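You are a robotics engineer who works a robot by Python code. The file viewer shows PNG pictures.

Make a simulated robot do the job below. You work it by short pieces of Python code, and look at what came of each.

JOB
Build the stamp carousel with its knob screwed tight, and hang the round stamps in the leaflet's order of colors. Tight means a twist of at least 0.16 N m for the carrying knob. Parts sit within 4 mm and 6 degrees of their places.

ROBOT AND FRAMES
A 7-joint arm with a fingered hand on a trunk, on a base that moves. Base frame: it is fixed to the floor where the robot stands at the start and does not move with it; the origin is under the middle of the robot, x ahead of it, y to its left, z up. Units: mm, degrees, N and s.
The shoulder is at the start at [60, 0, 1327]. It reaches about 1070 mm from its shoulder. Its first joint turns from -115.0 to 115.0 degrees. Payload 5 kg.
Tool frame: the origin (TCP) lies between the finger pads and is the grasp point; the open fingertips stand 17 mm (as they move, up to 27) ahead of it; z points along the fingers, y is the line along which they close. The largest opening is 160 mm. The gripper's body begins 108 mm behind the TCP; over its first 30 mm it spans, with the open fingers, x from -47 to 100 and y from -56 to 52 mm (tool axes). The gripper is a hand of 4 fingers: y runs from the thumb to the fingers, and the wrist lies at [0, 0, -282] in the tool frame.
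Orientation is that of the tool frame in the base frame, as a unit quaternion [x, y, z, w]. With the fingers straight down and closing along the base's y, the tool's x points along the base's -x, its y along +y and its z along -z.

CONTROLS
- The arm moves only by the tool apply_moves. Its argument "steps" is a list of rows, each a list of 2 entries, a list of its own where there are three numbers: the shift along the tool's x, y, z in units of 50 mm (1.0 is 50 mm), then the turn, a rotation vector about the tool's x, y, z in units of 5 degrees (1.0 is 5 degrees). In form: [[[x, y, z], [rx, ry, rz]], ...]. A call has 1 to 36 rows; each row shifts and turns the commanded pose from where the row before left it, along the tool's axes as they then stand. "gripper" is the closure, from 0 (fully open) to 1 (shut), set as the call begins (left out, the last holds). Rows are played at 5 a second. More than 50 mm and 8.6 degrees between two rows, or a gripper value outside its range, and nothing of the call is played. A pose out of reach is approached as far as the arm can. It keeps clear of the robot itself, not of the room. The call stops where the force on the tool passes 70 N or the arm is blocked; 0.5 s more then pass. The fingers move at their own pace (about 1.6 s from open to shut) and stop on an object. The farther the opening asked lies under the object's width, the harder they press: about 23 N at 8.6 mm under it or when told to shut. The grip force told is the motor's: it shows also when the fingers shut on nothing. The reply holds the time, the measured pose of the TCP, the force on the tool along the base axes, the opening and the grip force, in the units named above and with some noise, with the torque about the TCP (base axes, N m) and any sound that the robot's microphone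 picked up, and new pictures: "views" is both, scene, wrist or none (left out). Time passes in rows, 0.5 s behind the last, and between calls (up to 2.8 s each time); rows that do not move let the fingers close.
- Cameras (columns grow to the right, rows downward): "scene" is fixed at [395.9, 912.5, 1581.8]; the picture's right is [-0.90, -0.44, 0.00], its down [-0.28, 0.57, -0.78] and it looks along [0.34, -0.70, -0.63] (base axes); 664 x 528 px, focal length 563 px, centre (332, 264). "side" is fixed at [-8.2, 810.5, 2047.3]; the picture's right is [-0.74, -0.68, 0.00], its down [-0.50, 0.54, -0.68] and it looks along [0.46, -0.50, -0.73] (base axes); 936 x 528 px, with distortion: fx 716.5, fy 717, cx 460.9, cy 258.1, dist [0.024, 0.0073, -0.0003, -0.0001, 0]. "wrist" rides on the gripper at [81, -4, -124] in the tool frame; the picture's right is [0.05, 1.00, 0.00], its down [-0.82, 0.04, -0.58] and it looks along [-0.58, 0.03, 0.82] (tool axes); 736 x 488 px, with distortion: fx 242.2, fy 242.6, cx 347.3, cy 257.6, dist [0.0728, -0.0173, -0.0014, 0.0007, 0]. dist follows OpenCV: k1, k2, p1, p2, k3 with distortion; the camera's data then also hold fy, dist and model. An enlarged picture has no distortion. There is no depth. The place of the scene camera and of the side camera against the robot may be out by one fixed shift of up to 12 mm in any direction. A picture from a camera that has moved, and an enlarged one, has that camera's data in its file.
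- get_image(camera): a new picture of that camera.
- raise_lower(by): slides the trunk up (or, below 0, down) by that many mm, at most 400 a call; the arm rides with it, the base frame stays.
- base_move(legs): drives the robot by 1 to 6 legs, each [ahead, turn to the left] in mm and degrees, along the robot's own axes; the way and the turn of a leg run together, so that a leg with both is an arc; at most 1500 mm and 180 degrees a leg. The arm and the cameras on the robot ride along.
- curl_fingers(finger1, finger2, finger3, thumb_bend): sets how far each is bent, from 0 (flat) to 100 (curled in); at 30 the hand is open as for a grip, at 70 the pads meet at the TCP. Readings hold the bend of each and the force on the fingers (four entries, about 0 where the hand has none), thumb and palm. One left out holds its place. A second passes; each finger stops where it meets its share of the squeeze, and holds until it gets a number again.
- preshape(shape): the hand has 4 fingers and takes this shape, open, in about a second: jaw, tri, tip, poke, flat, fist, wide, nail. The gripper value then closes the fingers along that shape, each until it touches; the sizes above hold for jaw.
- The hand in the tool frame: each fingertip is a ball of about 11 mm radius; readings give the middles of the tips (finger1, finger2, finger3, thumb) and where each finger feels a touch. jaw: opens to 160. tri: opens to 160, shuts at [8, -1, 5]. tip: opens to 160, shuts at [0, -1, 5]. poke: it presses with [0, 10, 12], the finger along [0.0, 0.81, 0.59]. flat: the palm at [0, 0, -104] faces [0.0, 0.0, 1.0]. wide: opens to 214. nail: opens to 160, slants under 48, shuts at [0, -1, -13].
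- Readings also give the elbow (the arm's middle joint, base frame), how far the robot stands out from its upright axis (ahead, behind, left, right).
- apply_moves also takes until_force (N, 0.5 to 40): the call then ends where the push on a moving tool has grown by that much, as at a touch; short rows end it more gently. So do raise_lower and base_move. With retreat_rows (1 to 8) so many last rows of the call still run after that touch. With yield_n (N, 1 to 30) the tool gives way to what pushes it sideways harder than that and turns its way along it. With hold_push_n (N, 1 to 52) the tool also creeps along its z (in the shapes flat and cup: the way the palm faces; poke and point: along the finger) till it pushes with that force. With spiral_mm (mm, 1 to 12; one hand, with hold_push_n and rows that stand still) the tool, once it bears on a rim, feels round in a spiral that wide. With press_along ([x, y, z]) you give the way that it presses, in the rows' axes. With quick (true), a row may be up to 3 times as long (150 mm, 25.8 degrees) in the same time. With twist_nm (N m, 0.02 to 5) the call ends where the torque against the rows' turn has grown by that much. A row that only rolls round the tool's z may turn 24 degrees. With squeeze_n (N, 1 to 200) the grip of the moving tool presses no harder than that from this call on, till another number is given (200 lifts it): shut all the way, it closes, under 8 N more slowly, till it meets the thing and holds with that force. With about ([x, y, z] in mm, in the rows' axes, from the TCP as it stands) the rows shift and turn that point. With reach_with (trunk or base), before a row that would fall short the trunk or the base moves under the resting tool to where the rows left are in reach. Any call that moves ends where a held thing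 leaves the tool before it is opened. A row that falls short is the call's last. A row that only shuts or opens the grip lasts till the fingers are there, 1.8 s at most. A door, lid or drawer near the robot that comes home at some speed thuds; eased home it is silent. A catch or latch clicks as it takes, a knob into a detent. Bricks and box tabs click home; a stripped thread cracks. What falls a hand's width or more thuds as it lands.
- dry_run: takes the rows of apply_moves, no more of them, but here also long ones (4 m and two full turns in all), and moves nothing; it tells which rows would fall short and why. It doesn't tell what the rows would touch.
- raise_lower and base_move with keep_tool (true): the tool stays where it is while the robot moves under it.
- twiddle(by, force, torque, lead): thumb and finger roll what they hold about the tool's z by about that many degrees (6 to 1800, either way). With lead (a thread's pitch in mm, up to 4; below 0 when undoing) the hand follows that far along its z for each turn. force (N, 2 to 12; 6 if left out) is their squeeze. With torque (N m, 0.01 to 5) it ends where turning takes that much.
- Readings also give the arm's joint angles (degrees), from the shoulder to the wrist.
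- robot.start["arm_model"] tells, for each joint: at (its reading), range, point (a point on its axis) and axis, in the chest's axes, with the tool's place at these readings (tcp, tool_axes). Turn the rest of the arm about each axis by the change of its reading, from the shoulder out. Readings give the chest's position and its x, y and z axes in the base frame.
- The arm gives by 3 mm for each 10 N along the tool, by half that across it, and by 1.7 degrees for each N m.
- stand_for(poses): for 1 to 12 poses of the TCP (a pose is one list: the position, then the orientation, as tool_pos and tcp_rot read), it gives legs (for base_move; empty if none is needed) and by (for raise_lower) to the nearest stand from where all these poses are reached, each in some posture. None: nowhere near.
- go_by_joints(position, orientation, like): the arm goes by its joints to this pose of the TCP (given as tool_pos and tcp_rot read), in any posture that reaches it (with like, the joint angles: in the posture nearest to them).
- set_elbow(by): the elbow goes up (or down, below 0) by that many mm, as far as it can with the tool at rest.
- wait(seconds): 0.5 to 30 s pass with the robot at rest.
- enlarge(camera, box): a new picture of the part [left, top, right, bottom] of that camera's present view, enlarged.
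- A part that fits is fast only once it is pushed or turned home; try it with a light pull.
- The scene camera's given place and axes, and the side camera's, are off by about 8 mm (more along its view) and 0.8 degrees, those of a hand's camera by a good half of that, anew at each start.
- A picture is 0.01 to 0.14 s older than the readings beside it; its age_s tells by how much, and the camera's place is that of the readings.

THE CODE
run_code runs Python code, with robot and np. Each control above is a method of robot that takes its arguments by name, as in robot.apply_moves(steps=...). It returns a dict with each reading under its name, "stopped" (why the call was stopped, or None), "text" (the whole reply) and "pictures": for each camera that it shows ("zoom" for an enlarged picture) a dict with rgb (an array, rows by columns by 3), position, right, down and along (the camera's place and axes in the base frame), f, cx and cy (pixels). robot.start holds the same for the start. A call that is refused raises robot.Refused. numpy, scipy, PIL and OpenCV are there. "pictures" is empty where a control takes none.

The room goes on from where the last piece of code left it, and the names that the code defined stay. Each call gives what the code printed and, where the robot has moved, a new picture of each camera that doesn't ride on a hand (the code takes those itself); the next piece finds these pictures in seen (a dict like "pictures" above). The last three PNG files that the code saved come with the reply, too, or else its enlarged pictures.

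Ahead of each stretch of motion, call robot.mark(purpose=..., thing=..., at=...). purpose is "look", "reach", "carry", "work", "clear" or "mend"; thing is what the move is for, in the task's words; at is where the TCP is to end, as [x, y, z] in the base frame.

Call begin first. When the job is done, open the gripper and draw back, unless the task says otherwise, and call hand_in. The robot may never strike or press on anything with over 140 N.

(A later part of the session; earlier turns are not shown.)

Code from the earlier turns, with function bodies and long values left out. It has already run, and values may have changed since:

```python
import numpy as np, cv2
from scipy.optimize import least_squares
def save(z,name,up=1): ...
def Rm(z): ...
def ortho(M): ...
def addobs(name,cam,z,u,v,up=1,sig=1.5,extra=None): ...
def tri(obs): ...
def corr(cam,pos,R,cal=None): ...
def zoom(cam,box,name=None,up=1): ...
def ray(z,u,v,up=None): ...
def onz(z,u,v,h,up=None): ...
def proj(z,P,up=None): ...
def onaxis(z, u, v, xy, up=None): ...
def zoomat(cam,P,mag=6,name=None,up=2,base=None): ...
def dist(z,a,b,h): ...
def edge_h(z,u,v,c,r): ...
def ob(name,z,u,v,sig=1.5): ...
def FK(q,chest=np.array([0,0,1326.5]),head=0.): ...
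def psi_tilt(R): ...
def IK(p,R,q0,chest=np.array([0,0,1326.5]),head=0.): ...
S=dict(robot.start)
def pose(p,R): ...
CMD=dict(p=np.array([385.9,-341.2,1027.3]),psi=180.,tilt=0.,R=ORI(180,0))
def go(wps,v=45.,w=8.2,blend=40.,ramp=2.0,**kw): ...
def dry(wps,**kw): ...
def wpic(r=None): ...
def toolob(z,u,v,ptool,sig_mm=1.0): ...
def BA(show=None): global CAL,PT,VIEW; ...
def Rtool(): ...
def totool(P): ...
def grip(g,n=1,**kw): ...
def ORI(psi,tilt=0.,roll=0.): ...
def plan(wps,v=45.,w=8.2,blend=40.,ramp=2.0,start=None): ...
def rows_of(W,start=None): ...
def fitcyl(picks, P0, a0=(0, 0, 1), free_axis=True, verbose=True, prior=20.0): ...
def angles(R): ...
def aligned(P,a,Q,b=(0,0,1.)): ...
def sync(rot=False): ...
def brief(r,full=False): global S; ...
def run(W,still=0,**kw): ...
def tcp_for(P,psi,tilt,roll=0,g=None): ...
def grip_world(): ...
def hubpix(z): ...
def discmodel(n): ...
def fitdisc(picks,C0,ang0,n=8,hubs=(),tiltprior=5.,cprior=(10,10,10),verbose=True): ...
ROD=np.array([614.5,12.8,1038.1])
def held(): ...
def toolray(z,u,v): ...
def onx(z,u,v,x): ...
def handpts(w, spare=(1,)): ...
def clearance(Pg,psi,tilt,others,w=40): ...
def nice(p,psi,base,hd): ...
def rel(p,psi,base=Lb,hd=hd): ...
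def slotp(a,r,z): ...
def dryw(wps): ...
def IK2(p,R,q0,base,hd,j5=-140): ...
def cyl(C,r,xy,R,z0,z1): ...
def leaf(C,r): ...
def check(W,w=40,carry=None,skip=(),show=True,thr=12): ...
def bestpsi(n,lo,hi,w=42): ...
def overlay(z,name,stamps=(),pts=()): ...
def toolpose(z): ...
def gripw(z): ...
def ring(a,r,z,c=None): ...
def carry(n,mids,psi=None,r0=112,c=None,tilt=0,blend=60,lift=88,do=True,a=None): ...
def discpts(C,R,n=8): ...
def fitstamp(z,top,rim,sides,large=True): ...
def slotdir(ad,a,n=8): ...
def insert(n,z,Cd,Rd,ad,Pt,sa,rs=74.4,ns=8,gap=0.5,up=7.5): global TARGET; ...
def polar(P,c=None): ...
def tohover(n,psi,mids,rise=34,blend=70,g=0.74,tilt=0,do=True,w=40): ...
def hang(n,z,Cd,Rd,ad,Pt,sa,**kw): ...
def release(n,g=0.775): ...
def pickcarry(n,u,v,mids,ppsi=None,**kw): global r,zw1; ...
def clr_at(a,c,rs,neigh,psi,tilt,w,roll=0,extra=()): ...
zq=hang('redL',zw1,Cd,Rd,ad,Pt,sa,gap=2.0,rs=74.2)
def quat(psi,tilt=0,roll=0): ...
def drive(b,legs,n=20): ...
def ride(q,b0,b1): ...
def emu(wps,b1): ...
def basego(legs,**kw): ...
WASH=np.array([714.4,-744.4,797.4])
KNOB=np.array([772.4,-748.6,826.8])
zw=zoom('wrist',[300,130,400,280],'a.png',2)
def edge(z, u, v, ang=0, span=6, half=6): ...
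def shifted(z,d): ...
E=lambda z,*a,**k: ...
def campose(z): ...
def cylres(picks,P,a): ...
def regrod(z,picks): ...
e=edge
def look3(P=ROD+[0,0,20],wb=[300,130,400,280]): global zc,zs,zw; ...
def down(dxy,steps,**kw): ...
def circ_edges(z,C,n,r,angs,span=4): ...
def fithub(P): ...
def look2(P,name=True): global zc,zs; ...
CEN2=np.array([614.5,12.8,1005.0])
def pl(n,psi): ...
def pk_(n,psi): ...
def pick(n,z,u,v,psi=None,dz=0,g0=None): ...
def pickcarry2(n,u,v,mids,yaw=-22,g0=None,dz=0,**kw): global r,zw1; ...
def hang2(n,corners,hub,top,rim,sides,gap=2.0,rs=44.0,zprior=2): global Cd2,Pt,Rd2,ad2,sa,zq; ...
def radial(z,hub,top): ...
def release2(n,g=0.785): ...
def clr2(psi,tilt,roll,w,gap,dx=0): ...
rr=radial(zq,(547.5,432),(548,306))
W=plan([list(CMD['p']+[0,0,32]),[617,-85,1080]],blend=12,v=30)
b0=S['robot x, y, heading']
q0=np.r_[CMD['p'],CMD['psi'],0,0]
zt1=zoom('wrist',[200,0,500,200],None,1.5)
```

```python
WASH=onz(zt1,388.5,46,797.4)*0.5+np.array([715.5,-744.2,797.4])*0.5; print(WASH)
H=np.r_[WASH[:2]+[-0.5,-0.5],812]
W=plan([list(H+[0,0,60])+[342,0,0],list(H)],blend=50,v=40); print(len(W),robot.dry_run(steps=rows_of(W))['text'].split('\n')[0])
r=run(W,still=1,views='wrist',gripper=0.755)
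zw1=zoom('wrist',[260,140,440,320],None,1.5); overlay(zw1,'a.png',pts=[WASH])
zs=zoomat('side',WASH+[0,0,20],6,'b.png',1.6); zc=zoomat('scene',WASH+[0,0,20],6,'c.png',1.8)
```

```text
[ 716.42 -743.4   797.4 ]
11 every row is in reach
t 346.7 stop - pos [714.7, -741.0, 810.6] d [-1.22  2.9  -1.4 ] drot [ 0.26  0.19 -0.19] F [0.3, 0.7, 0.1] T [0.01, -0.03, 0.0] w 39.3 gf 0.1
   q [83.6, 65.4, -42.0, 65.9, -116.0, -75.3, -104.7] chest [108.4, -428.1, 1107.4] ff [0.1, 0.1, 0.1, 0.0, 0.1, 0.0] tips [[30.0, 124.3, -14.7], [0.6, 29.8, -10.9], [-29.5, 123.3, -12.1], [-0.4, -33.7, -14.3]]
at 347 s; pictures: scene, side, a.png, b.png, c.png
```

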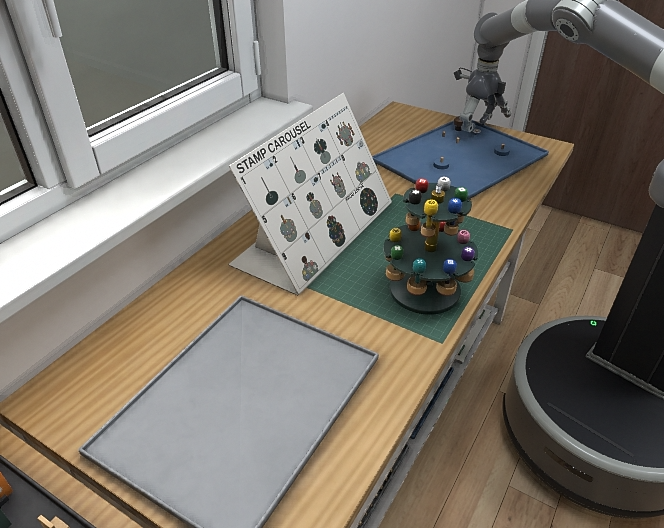

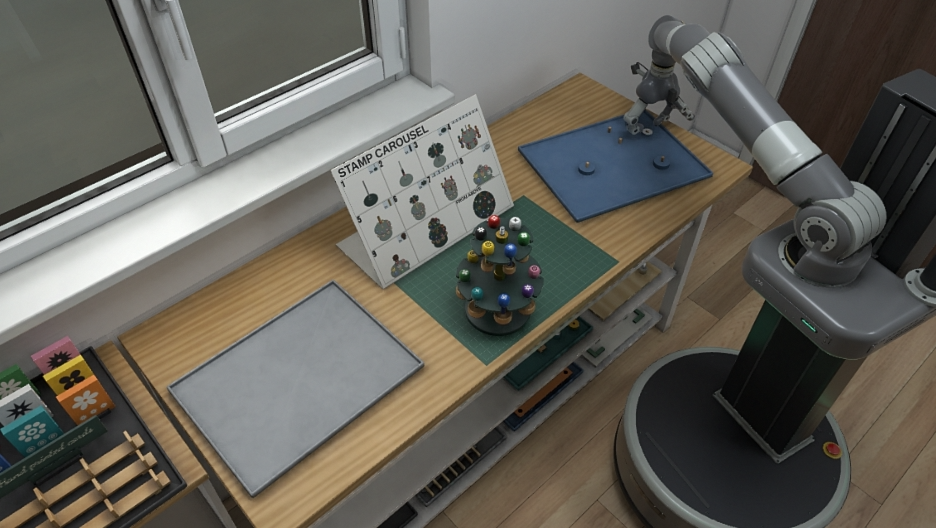

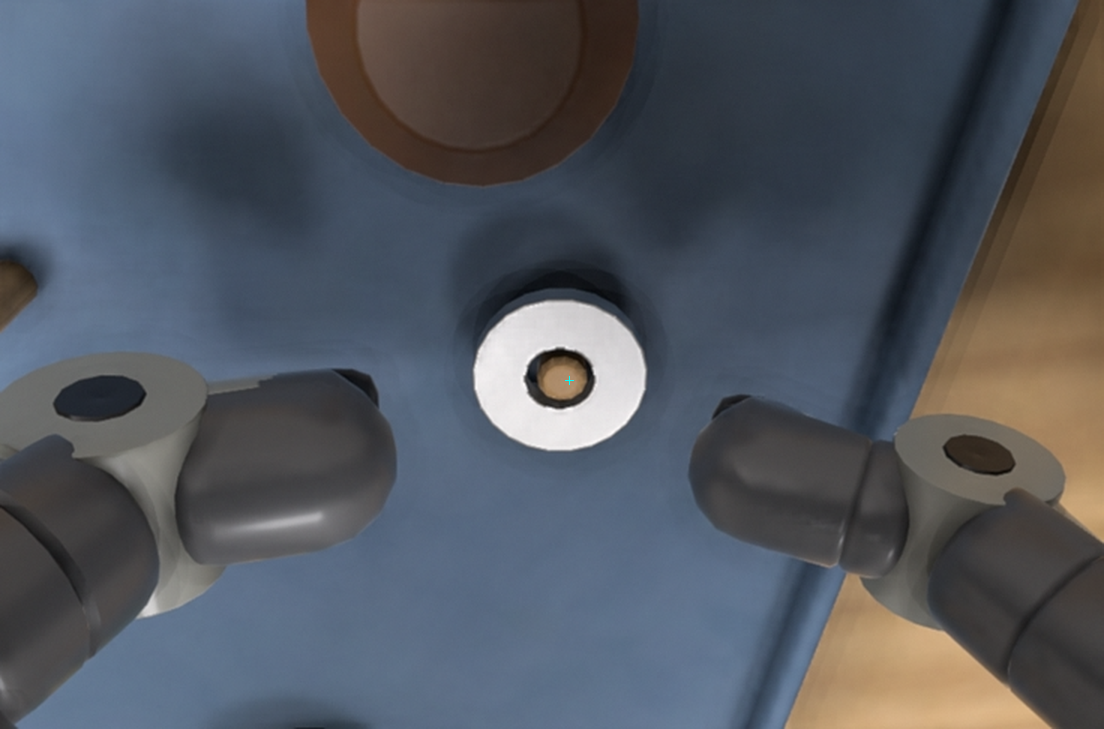

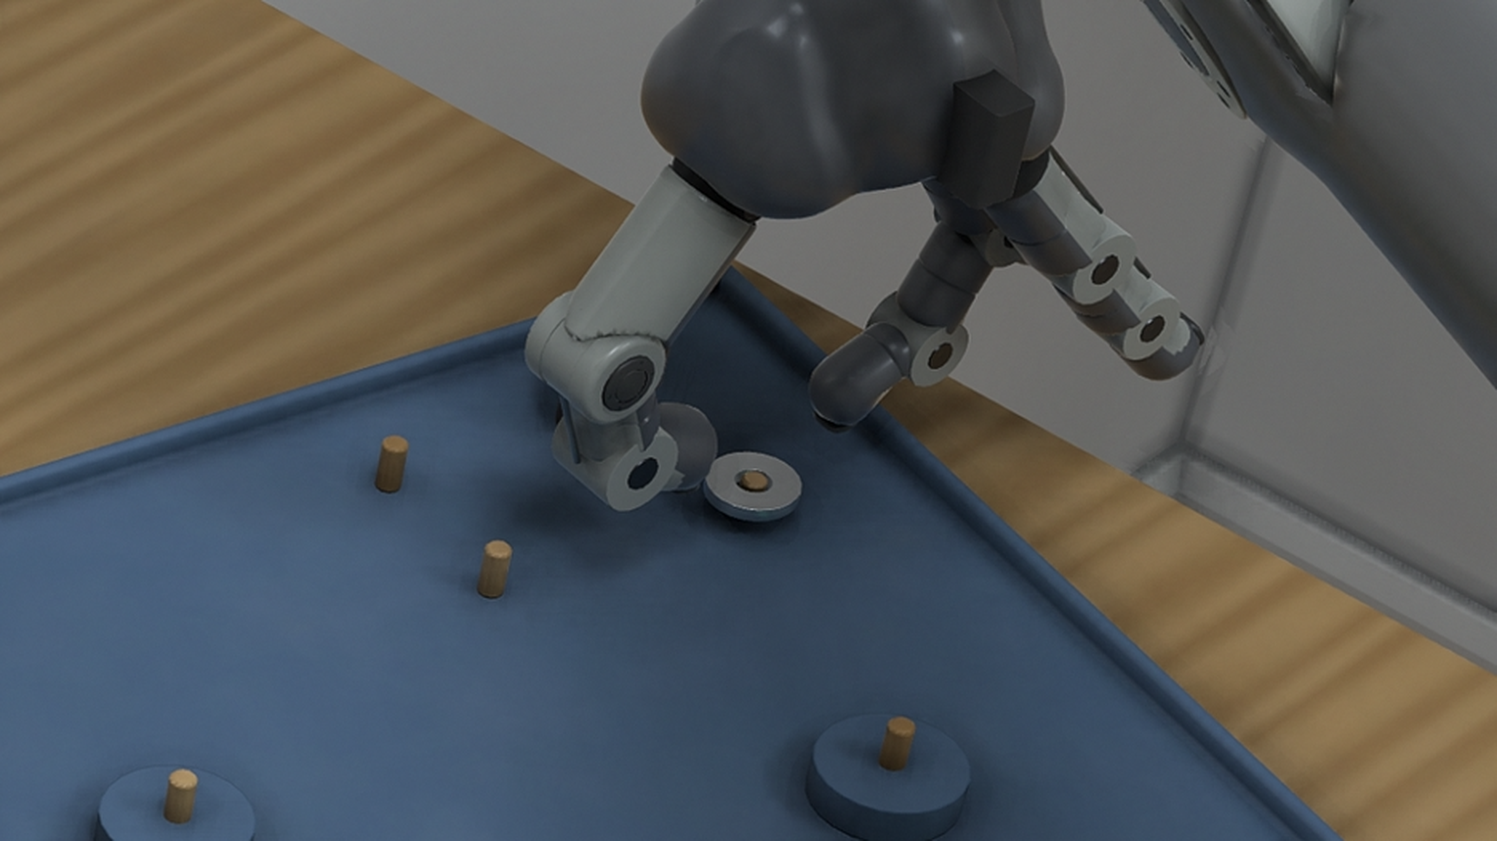

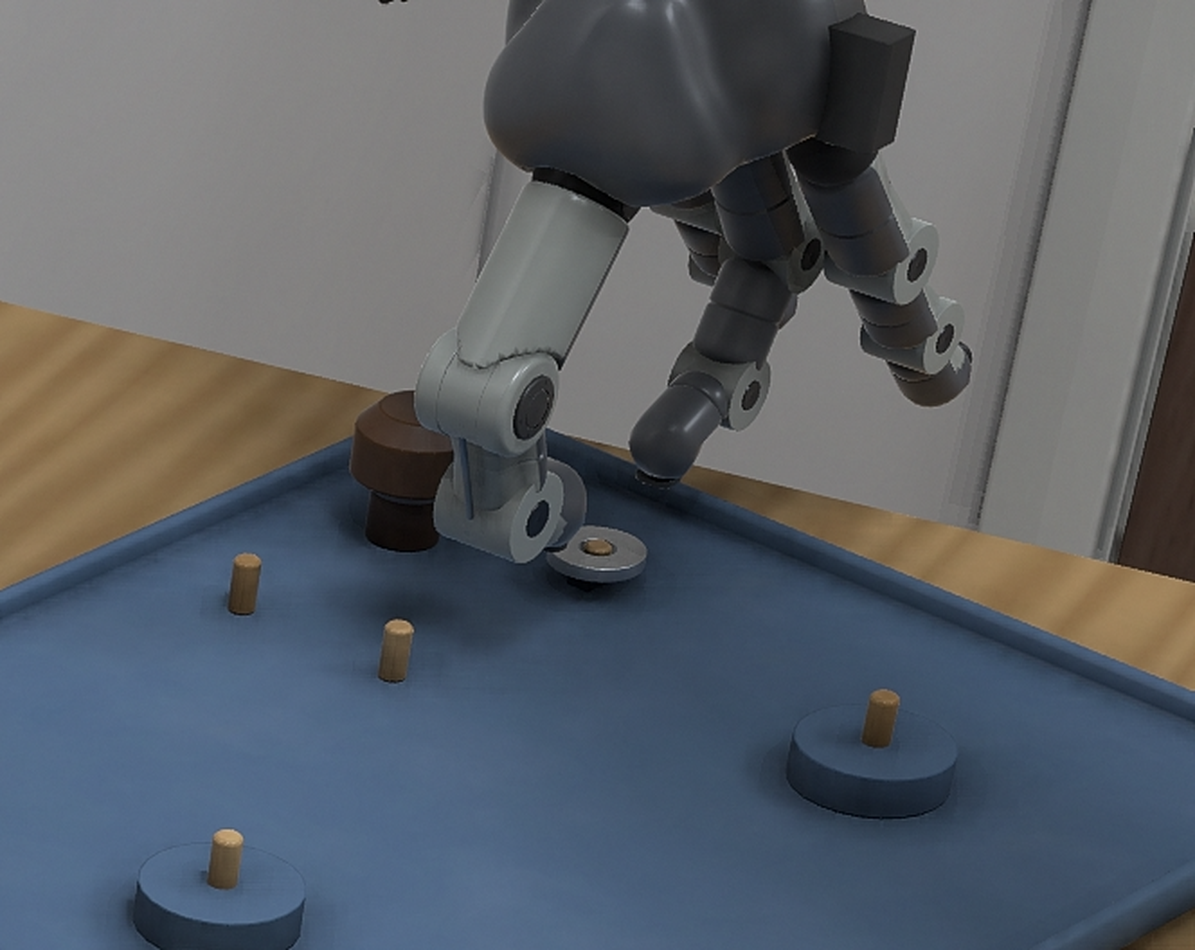

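```python
def fitring(z,P,rad=(14,5.6),n=(0,0,1),angs=None,span=5,free=False):
    for it in range(3):
        pk=[]
        for r_ in rad: pk+=[(z,*q,'rim',r_,0) for q in circ_edges(z,P,n,r_,np.arange(0,360,20) if angs is None else angs,span=span if it==0 else 3)]
        P,a=fitcyl(pk,P,a0=n,free_axis=free,verbose=False); n=a
    print('ring',P,np.degrees(np.array(n[:2])),'res',np.round(cylres(pk,P,np.array(n,float)),1)); return P,np.array(n)
P0=onz(zw1,560,377,797.4); print(P0, 'dia',np.linalg.norm(onz(zw1,473.5,375,797.4)-onz(zw1,647,379,797.4)))
P,_=fitring(zw1,P0,rad=(13.85,))
p,R=toolpose(zw1); print('tool',p,'washer in tool',R.T@(P-p),R.T@(P0-p))
for uv in ((247,303),(104,178)):
    q=onz(zt1,*uv,803); print('peg',q,'in tool',R.T@(q-p))
print('knob in tool',R.T@(KNOB-p))
```

```text
[ 717.33 -742.2   797.4 ] dia 27.692965772580372
ring [ 716.4  -741.86  796.24] [0. 0.] res [-0.   0.2  0.  -0.  -0.  -0.  -0.1 -0.   0.  -0.   0.1  0.1 -0.  -0.  -0.  -0.1 -0.   0. ]
tool [ 716.91 -741.04  811.  ] washer in tool [-0.18  0.99 14.75] [ 0.81  1.02 13.59]
peg [ 751.15 -660.    803.  ] in tool [  7.23 -87.65   8.27]
peg [ 801.75 -680.79  803.  ] in tool [ 61.79 -83.72   8.09]
knob in tool [ 55.03 -10.21 -15.94]
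at 347 s; pictures: none, as the robot has not moved
```

```python
d=R@np.array([0.2,2.2,0]); z0=S['tool_pos'][2]
r=down(d[:2],[6,13,18,20.5,22,23.5,25,26.5],until_force=2,views='wrist')
print('went down',z0-S['tool_pos'][2])
zw1=zoom('wrist',[260,170,440,350],'a.png',1.5)
zs=zoomat('side',WASH+[0,0,20],6,'b.png',1.6)
```

```text
t 349.1 stop stopped in row 8: the force on the tool changed by as much as was aske pos [715.2, -745.4, 786.6] d [-0.22  0.65  0.  ] drot [ 0.26  0.19 -0.19] F [-0.1, 0.6, 1.1] T [-0.05, 0.03, -0.02] w 39.0 gf 0.1
   q [84.3, 67.7, -41.7, 65.0, -115.5, -73.6, -105.7] chest [108.3, -428.1, 1107.4] ff [0.0, 1.3, 0.1, 0.0, 0.0, 0.0] tips [[30.2, 124.5, -14.8], [0.2, 31.0, -11.8], [-29.3, 122.0, -13.2], [0.7, -31.9, -13.8]]
    {'touch': [None, [3.4, 23.8, -1.5], None, None]}
went down 24.0
at 349 s; pictures: scene, side, a.png, b.png
```

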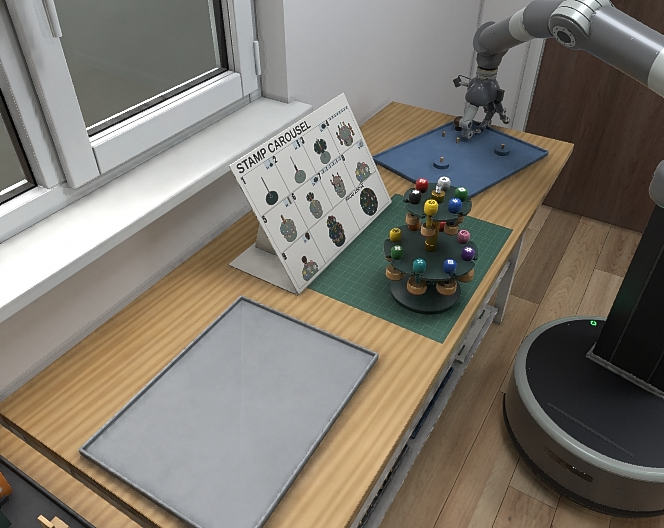

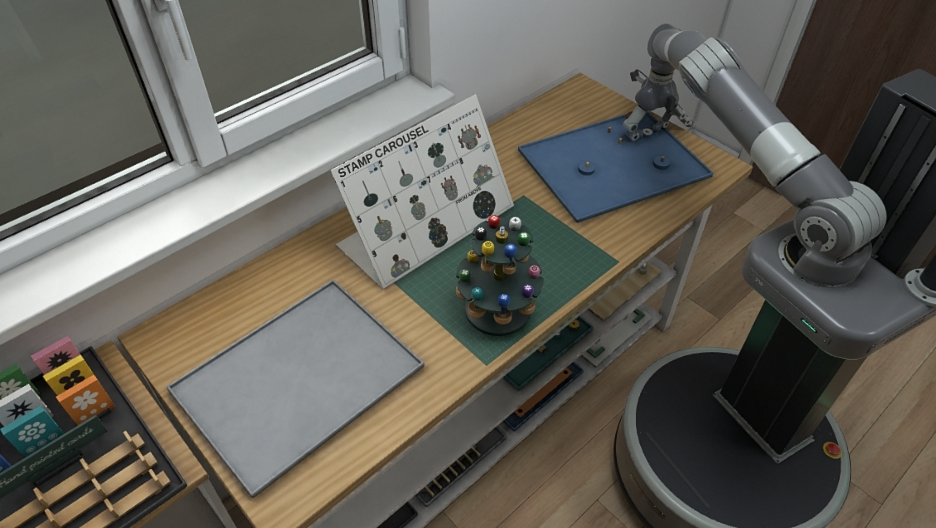

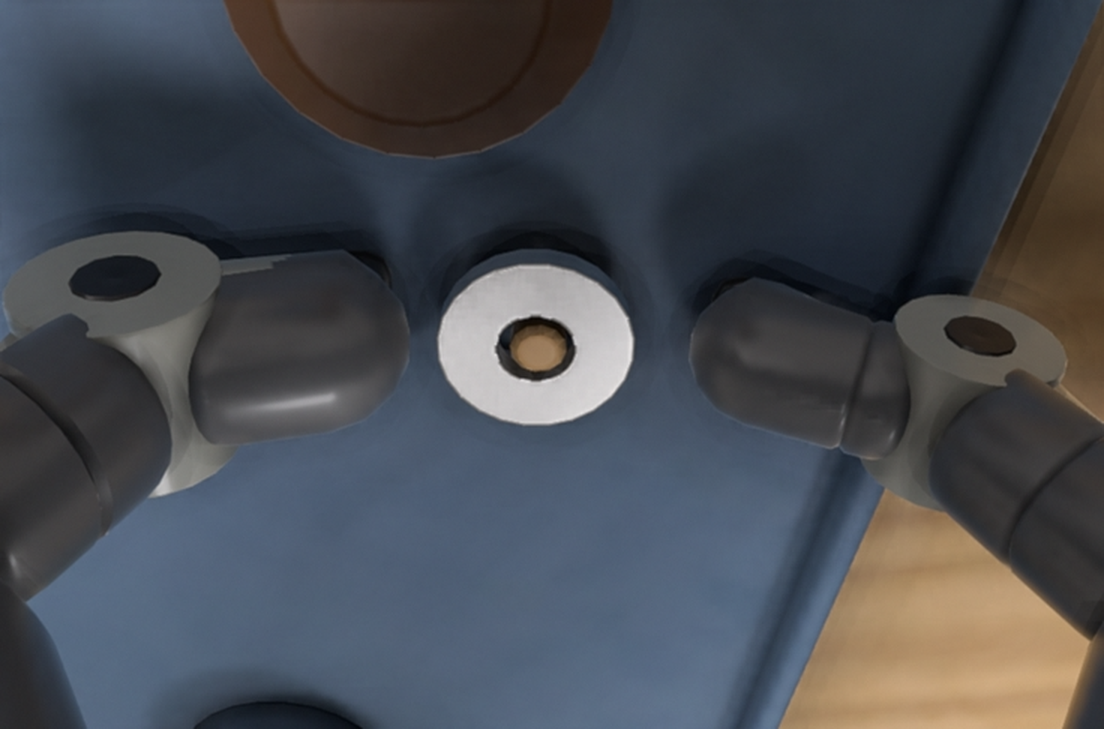

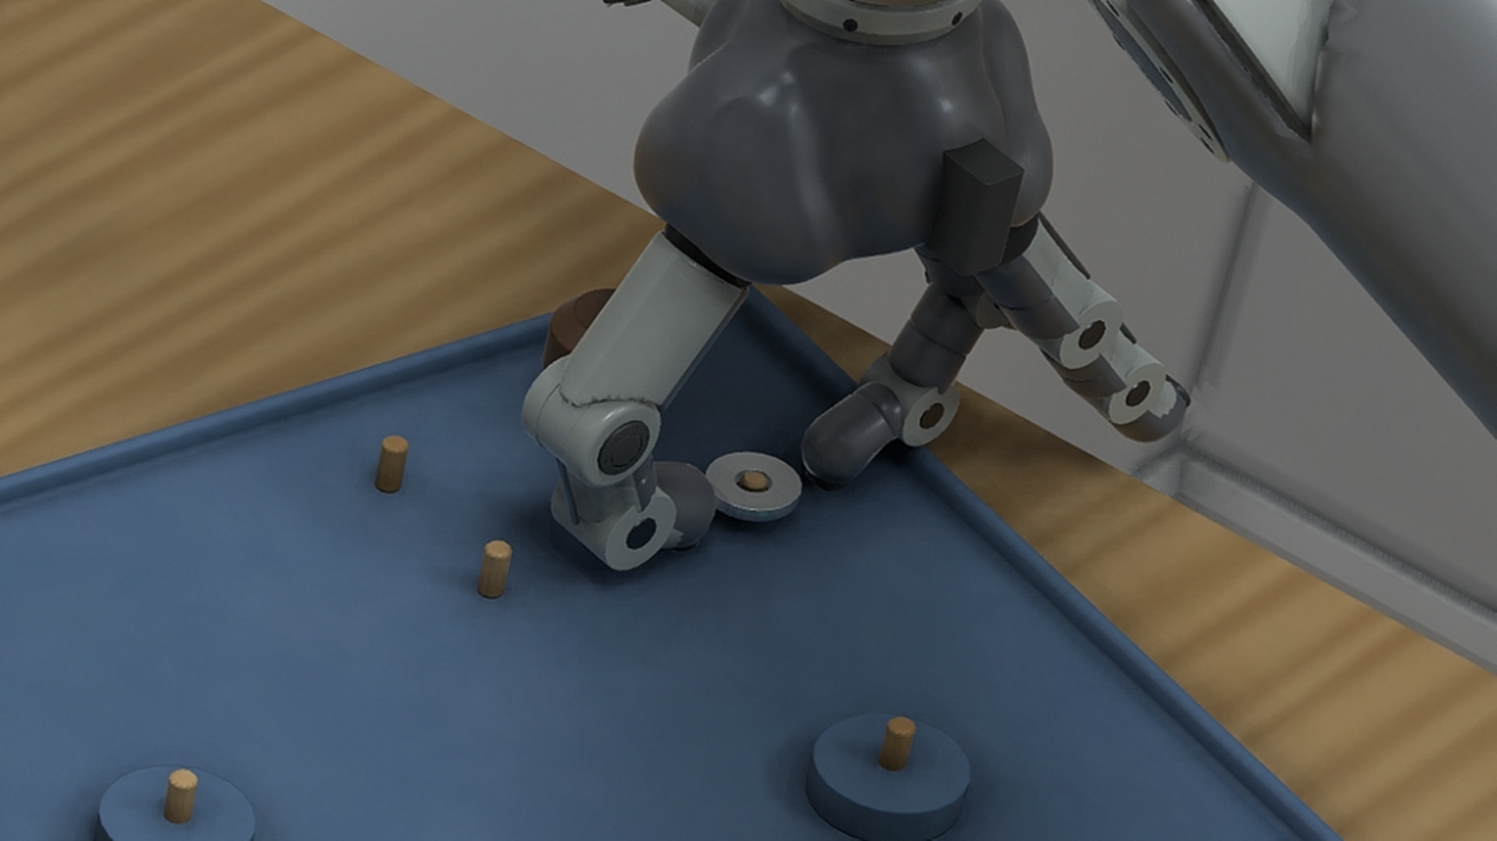

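```python
r=grip(0.87,5,squeeze_n=6,hold_push_n=2.5,views='wrist')
CMD['p'][2]=S['tool_pos'][2]
zw1=zoom('wrist',[260,170,440,350],'a.png',1.5)
zs=zoomat('side',WASH+[0,0,20],6,'b.png',1.6)
```

```text
t 351.7 stop - pos [714.5, -747.8, 787.4] d [-0.92 -1.75  0.8 ] drot [-0.4   0.41 -0.19] F [-0.2, -2.8, 3.8] T [-0.43, 0.13, -0.04] w 22.9 gf 5.6
   q [83.8, 67.7, -42.2, 65.2, -115.8, -73.1, -105.5] chest [108.1, -428.1, 1107.4] ff [2.3, 4.0, 1.9, 0.0, 4.2, 0.0] tips [[30.4, 104.0, -0.2], [-0.4, 19.9, -12.2], [-29.9, 106.4, -0.1], [0.2, -25.9, -14.3]]
    {'mean force': [-0.6, -2.08, 3.61], 'touch': [[29.8, 101.4, 9.8], [-2.2, 12.2, -12.3], [-30.4, 106.6, 8.7], [0.2, -15.3, -11.8]]}
at 352 s; pictures: scene, side, a.png, b.png
```

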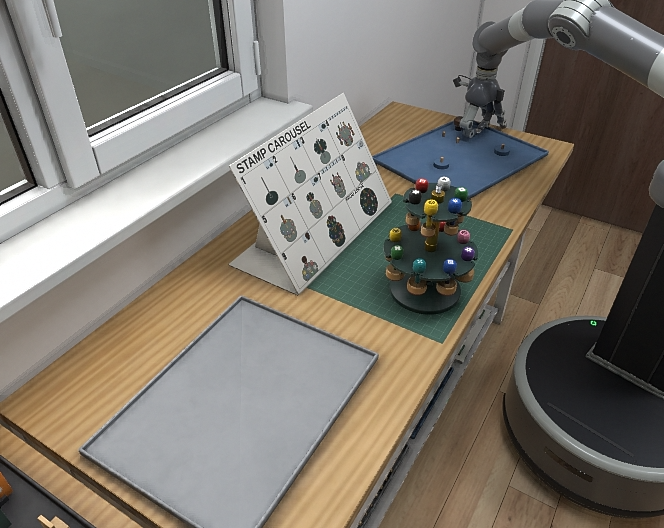

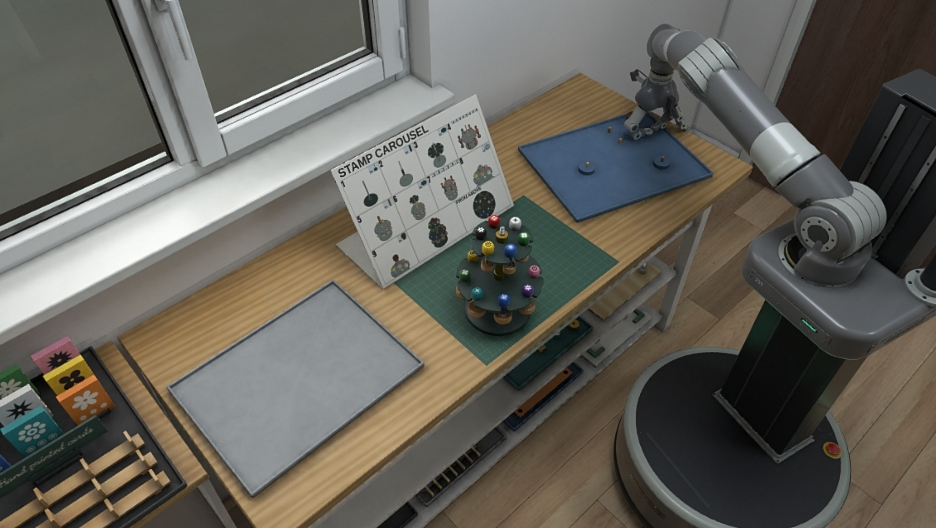

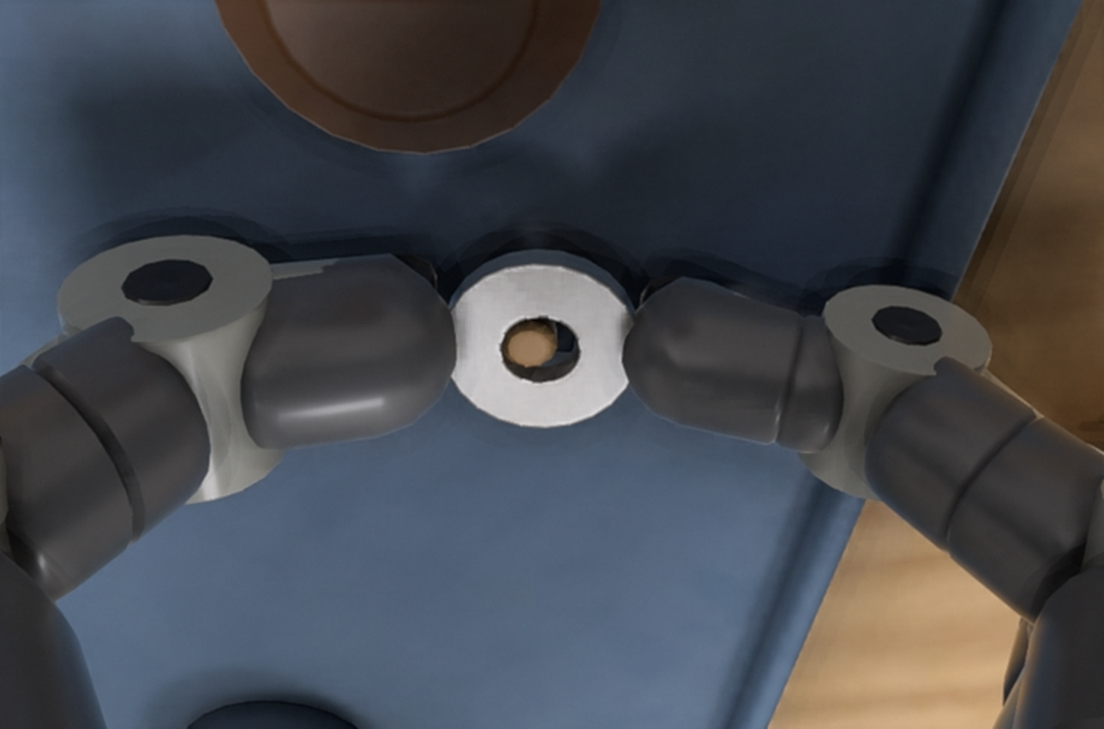

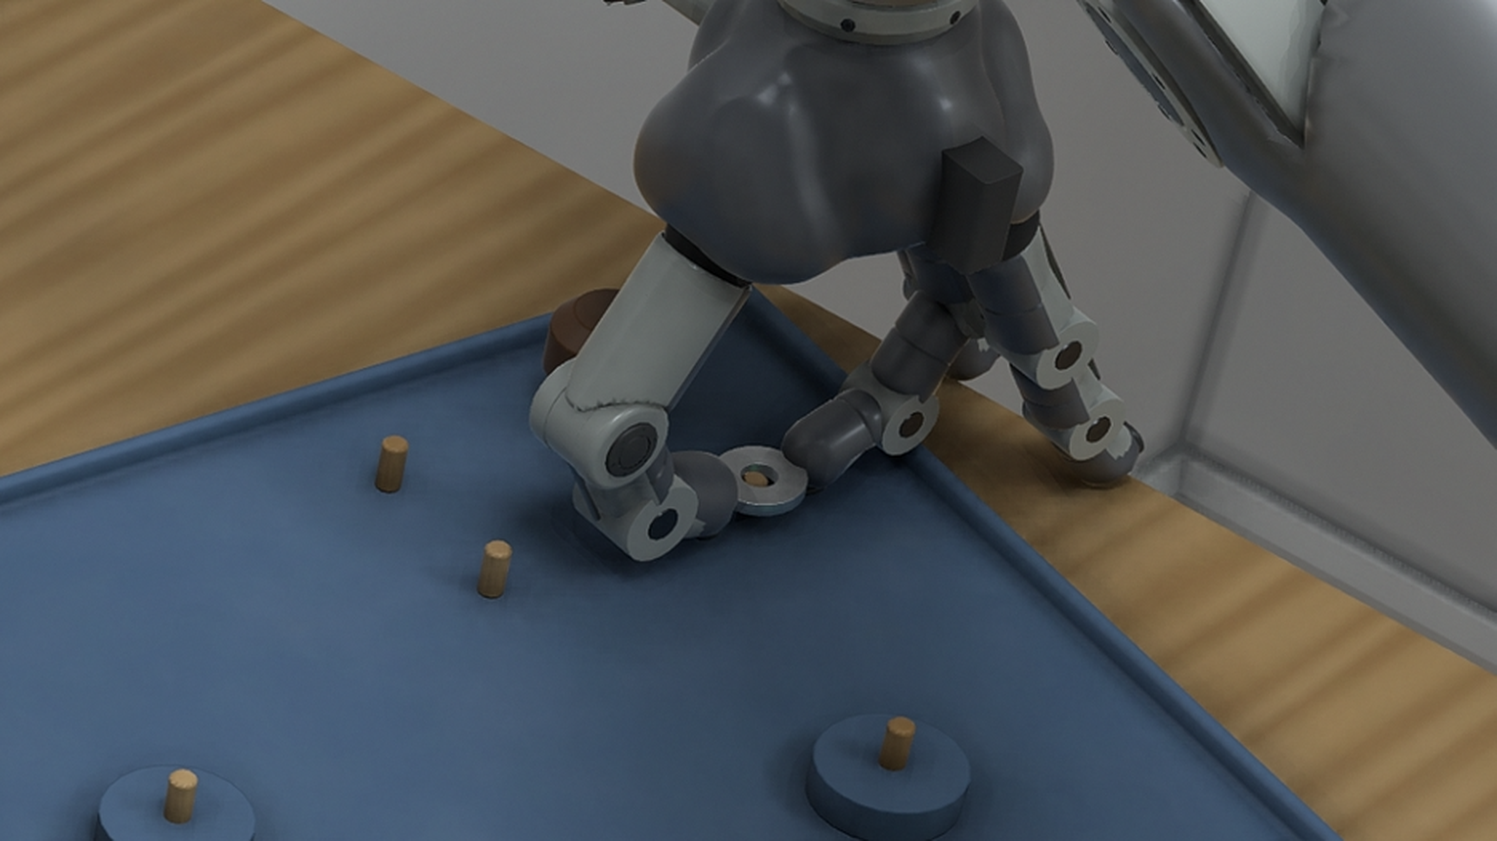

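```python
p,R=toolpose(zw1); P0=onz(zw1,540,348,p[2]+11.5)
P,n_=fitring(zw1,P0,rad=(13.85,),angs=np.r_[np.arange(-60,21,10),np.arange(120,201,10)],span=4); wT=R.T@(P0-p); print(wT,R.T@(P-p))
psi=332.3; T=ROD+[0,0,4+9]-ORI(psi)@wT-[1.5,0,2.5]; print(T)
W=plan([list(CMD['p']+[0,0,62]),[625,-240,T[2]+36,psi],list(T+[0,0,34]),list(T)],blend=[26,110,26],ramp=3.5)
W=np.r_[[np.r_[CMD['p']+[0,0,3],CMD['psi'],0,0]],W]; W[1,2]=W[0,2]+7
print(robot.dry_run(steps=rows_of(W))['text'].split('\n')[0]); print(W[:5,:3]-CMD['p'], W[-8:,:3]-T)
robot.mark(purpose='carry',thing='washer',at=[614.5,13,1020])
r=run(W,still=2,views='wrist')
WB=[270,180,430,340]
look3(ROD+[0,0,0],WB)
```

```text
ring [ 715.45 -743.34  798.74] [0. 0.] res [-0.2 -0.3 -0.1 -0.1  0.   0.1  0.1  0.2  0.2 -0.3 -0.2 -0.1 -0.1 -0.   0.1  0.2  0.2  0.2]
[  0.55  -2.13 -11.53] [ -0.43  -2.12 -10.65]
[ 611.52   11.17 1037.07]
every row is in reach
[[ 0.    0.    3.  ]
 [ 0.    0.   10.  ]
 [ 0.    0.   24.71]
 [-0.73  4.08 54.96]
 [-6.84 38.27 78.92]] [[  11.97 -203.76   31.91]
 [   8.73 -160.77   34.92]
 [   6.31 -117.6    34.94]
 [   3.99  -74.43   34.59]
 [   1.68  -31.26   34.25]
 [   0.2    -3.77   24.06]
 [   0.      0.      6.18]
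 [   0.      0.      0.  ]]
t 357.2 stop - pos [613.8, 14.0, 1036.8] d [ 2.28  2.83 -0.27] drot [ 0.25  0.06 -0.21] F [0.5, -0.5, -0.1] T [-0.01, -0.01, -0.02] w 22.9 gf 4.2
   q [3.8, 40.5, -50.1, 78.2, -122.2, -89.9, -17.5] chest [108.2, -428.1, 1107.4] ff [0.0, 3.5, 0.1, 0.1, 3.4, 0.0] tips [[30.1, 104.5, -0.9], [-0.4, 19.9, -12.2], [-31.2, 104.3, -1.5], [0.2, -25.9, -14.3]]
    {'mean force': [0.54, 0.03, -0.41], 'touch': [None, [-2.9, 11.6, -12.0], None, [2.3, -15.8, -11.7]]}
at 357 s; pictures: scene, side, a.png, b.png, c.png
```

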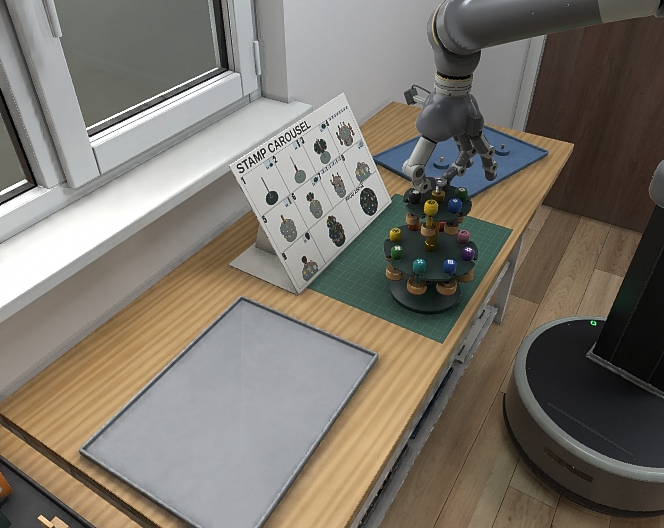

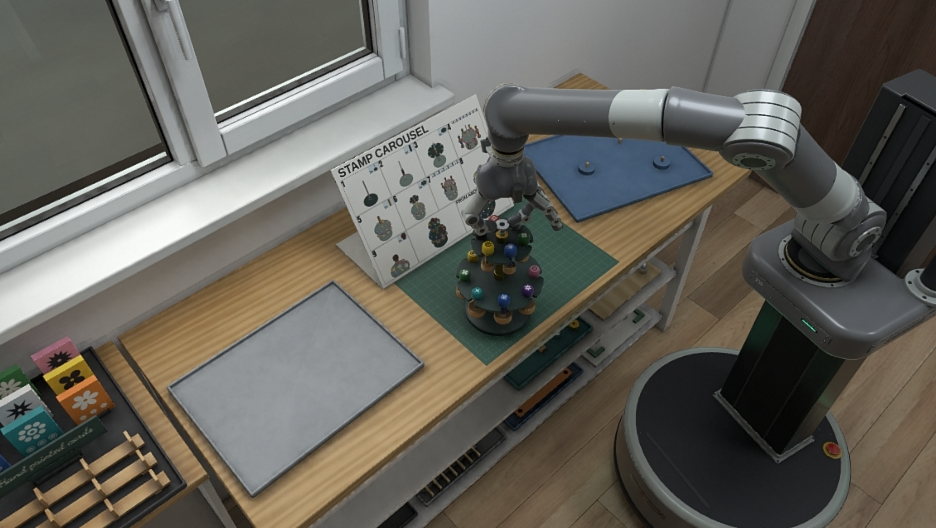

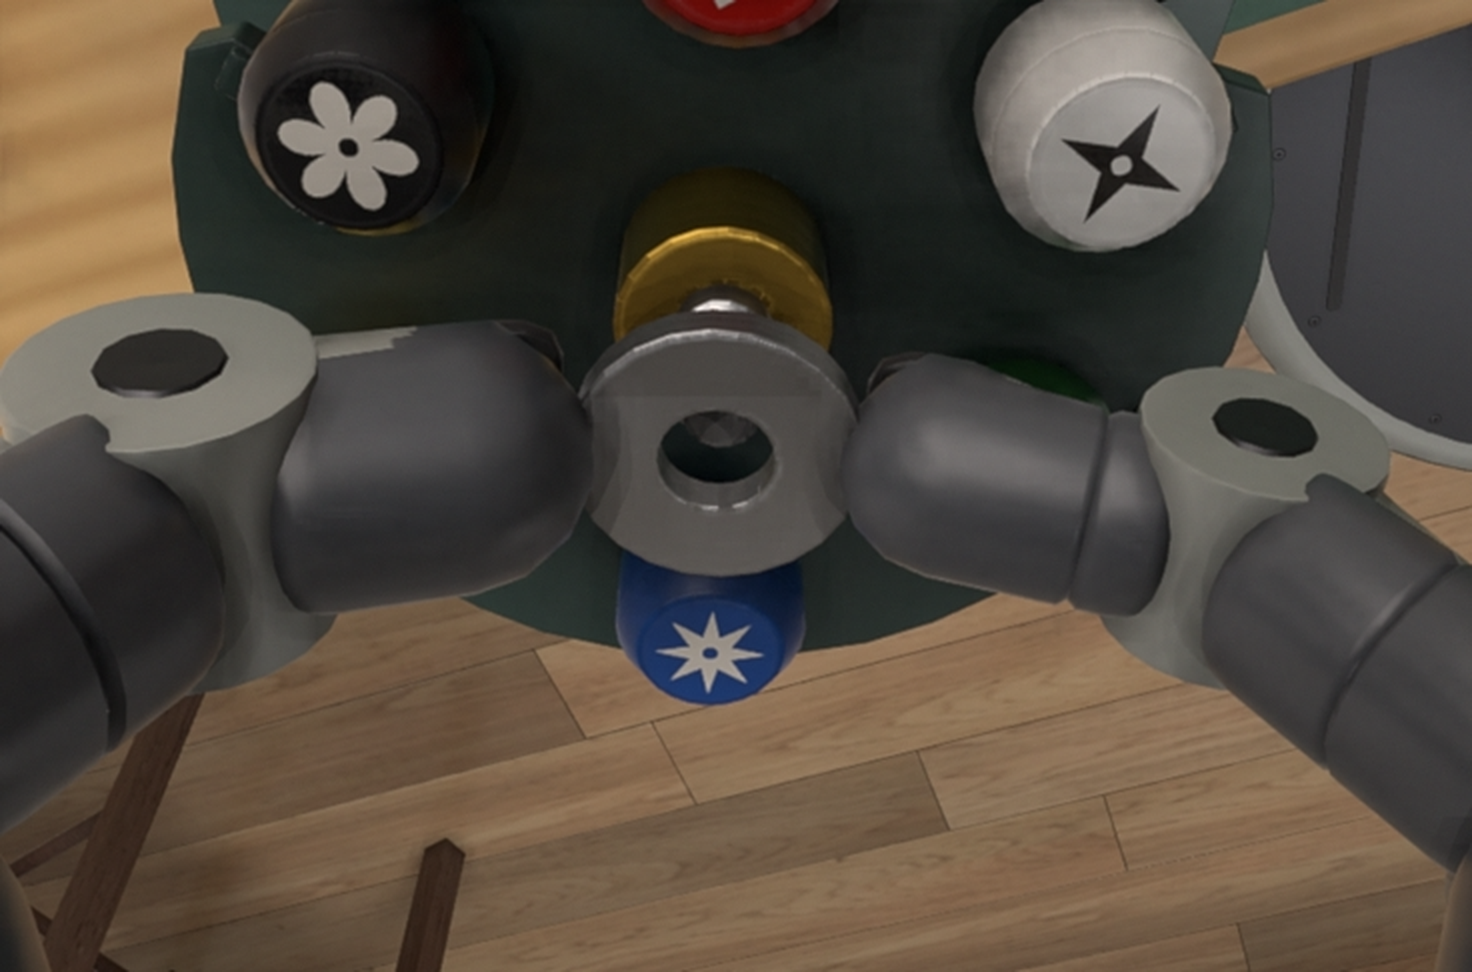

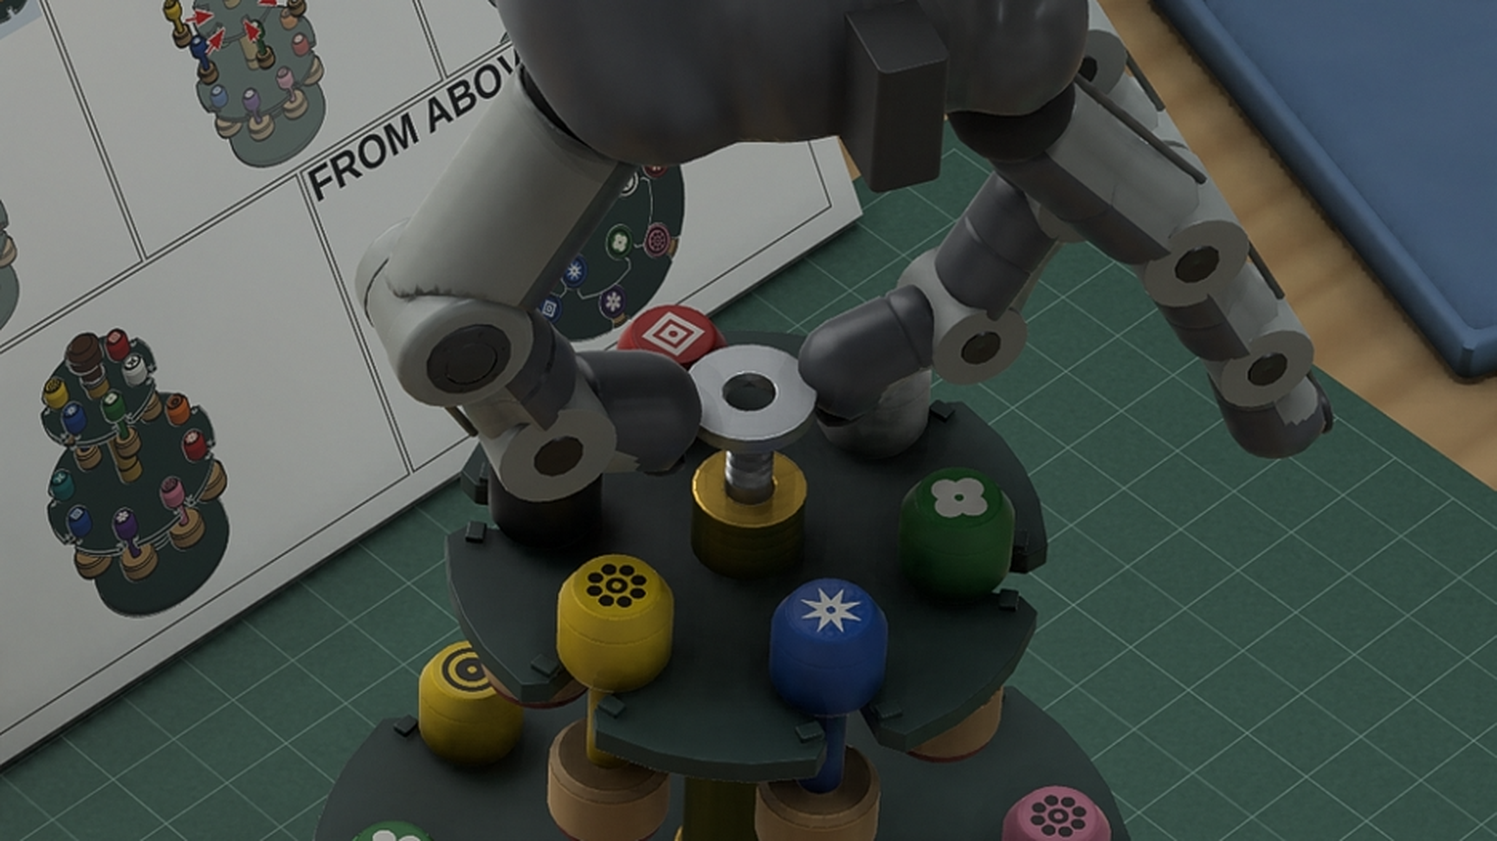

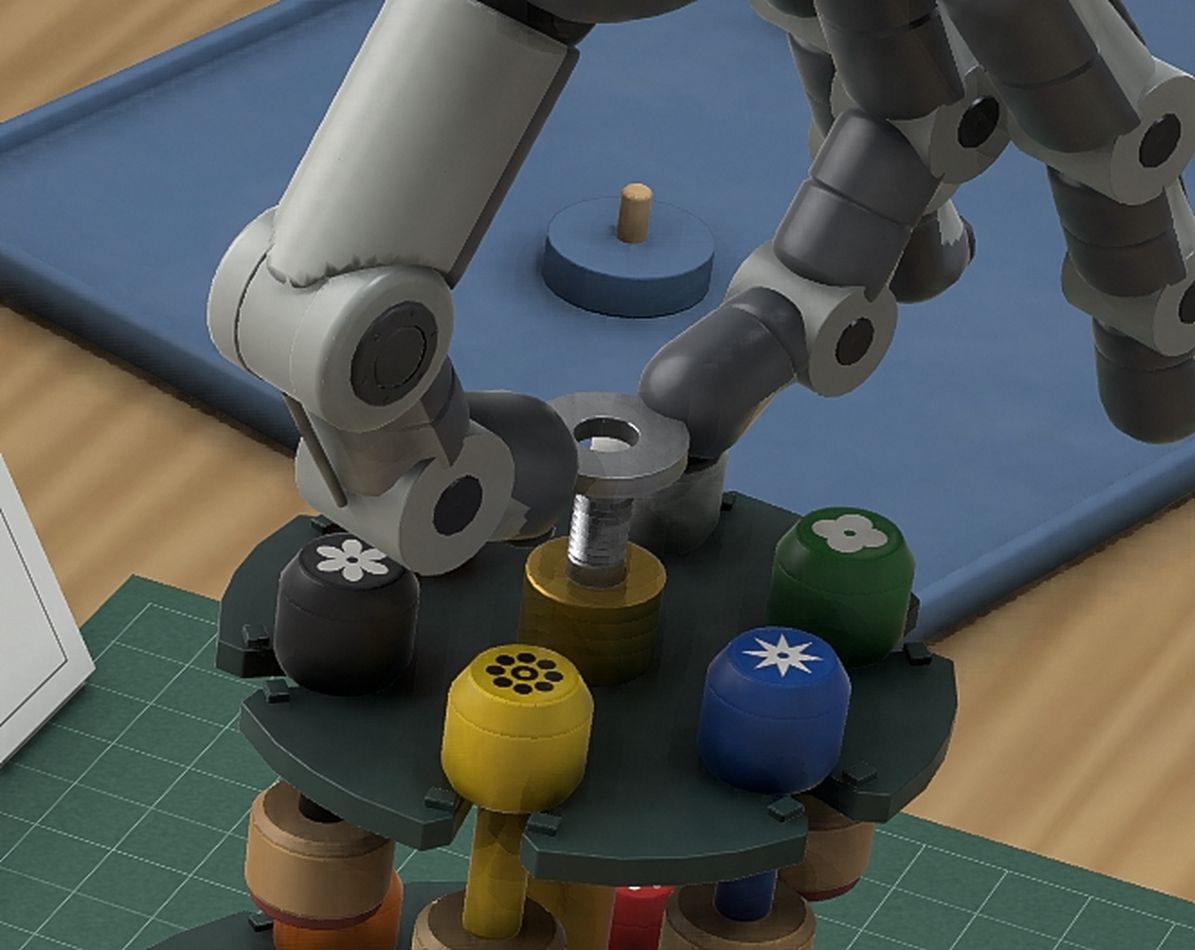

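```python
def fitwasher(P,usew=True,span=6):
    n=np.array([0,0,1.])
    for it in range(3):
        pk=[]
        for z in (zc,zs)+((zw,) if usew else ()):
            pk+=[(z,*q,'rim',5.6,0) for q in circ_edges(z,P,n,5.6,np.arange(0,360,30),span=span if it==0 else 3)]
        P,n_=fitcyl(pk,P,free_axis=False,verbose=False)
    print('washer top - ROD',P-ROD,'res',np.round(cylres(pk,P,n),1)); return P
P0,_=fitcyl([(zc,606.5,435,'ctr',0,0),(zs,749.5,391.5,'ctr',0,0)],ROD+[0,0,11],free_axis=False); print(P0-ROD)
P=fitwasher(P0,False)
regrod(zw,[(*e(zw,613,318,half=2),'side',12,0),(*e(zw,833,325,half=2),'side',12,0),(*e(zw,722,227,90,half=3),'rim',11.8,-17.2),(*e(zw,718,446,90,half=2),'rim',4,0),(*e(zw,348,147,0,span=.1),'ctr',0,0)][:4])
P2,_=fitcyl([(zc,*proj(zc,P),'ctr',0,0),(zs,*proj(zs,P),'ctr',0,0),(zw,717,460,'ctr',0,0)],P,free_axis=False); print(P2-ROD)
Pr,nr=fitring(zw,P2,rad=(13.85,),angs=np.r_[np.arange(-70,11,10),np.arange(110,191,10)],span=5,free=True)
```

```text
P [ 615.67   12.46 1046.93] lean deg [0. 0.] sd [0.2  0.37 0.33] [5.73 5.73] res [-0.08 -0.08  0.06  0.1 ]
[ 1.17 -0.34  8.83]
washer top - ROD [1.08 0.06 9.16] res [-0.1 -0.1 -0.5  0.1  0.1 -0.1 -0.1 -0.2 -0.2 -0.1 -0.1 -0.2 -0.1 -0.   0.  -0.  -0.  -0.  -0.1 -0.1 -0.   0.1  0.1 -0.1]
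dpos [ 0.76 -3.65 -1.2 ] res [-0.13 -0.13  0.14  0.11]
P [ 615.48   12.92 1047.37] lean deg [0. 0.] sd [0.1  0.12 0.13] [5.73 5.73] res [ 0.09 -0.05  0.04 -0.    0.12  0.08]
[0.98 0.12 9.27]
ring [ 615.84   12.93 1047.92] [2.05 1.84] res [ 0.  -0.1 -0.   0.1  0.1  0.   0.  -0.1 -0.1  0.   0.   0.  -0.  -0.1 -0.   0.  -0.   0.1]
at 357 s; pictures: none, as the robot has not moved
```

```python
r=down([-0.7,-0.1],[1.5,3,4],still=1,views='wrist')
look3(ROD+[0,0,0],WB)
P=fitwasher(ROD+[0.2,0,5.2],False)
```

```text
t 358.1 stop - pos [614.6, 13.5, 1033.6] d [3.78 2.43 0.53] drot [ 0.25  0.06 -0.07] F [0.0, 0.8, -0.1] T [-0.03, 0.01, -0.01] w 22.9 gf 4.3
   q [3.7, 40.7, -50.1, 78.6, -122.3, -89.2, -18.0] chest [108.3, -427.9, 1107.4] ff [0.0, 3.5, 0.1, 0.0, 3.3, 0.0] tips [[30.1, 104.5, -0.9], [-0.4, 19.9, -12.2], [-31.2, 104.3, -1.5], [0.2, -25.9, -14.3]]
    {'touch': [None, [-1.9, 12.1, -11.7], None, [1.3, -16.0, -11.8]]}
washer top - ROD [0.96 0.13 5.3 ] res [-0.1 -0.1 -0.2  0.1 -0.1 -0.5 -0.1 -0.1 -0.2 -0.   0.  -0.1 -0.2 -0.1 -0.   0.   0.1  0.1 -0.  -0.  -0.   0.  -0.  -0.2]
at 358 s; pictures: scene, side, a.png, b.png, c.png
```

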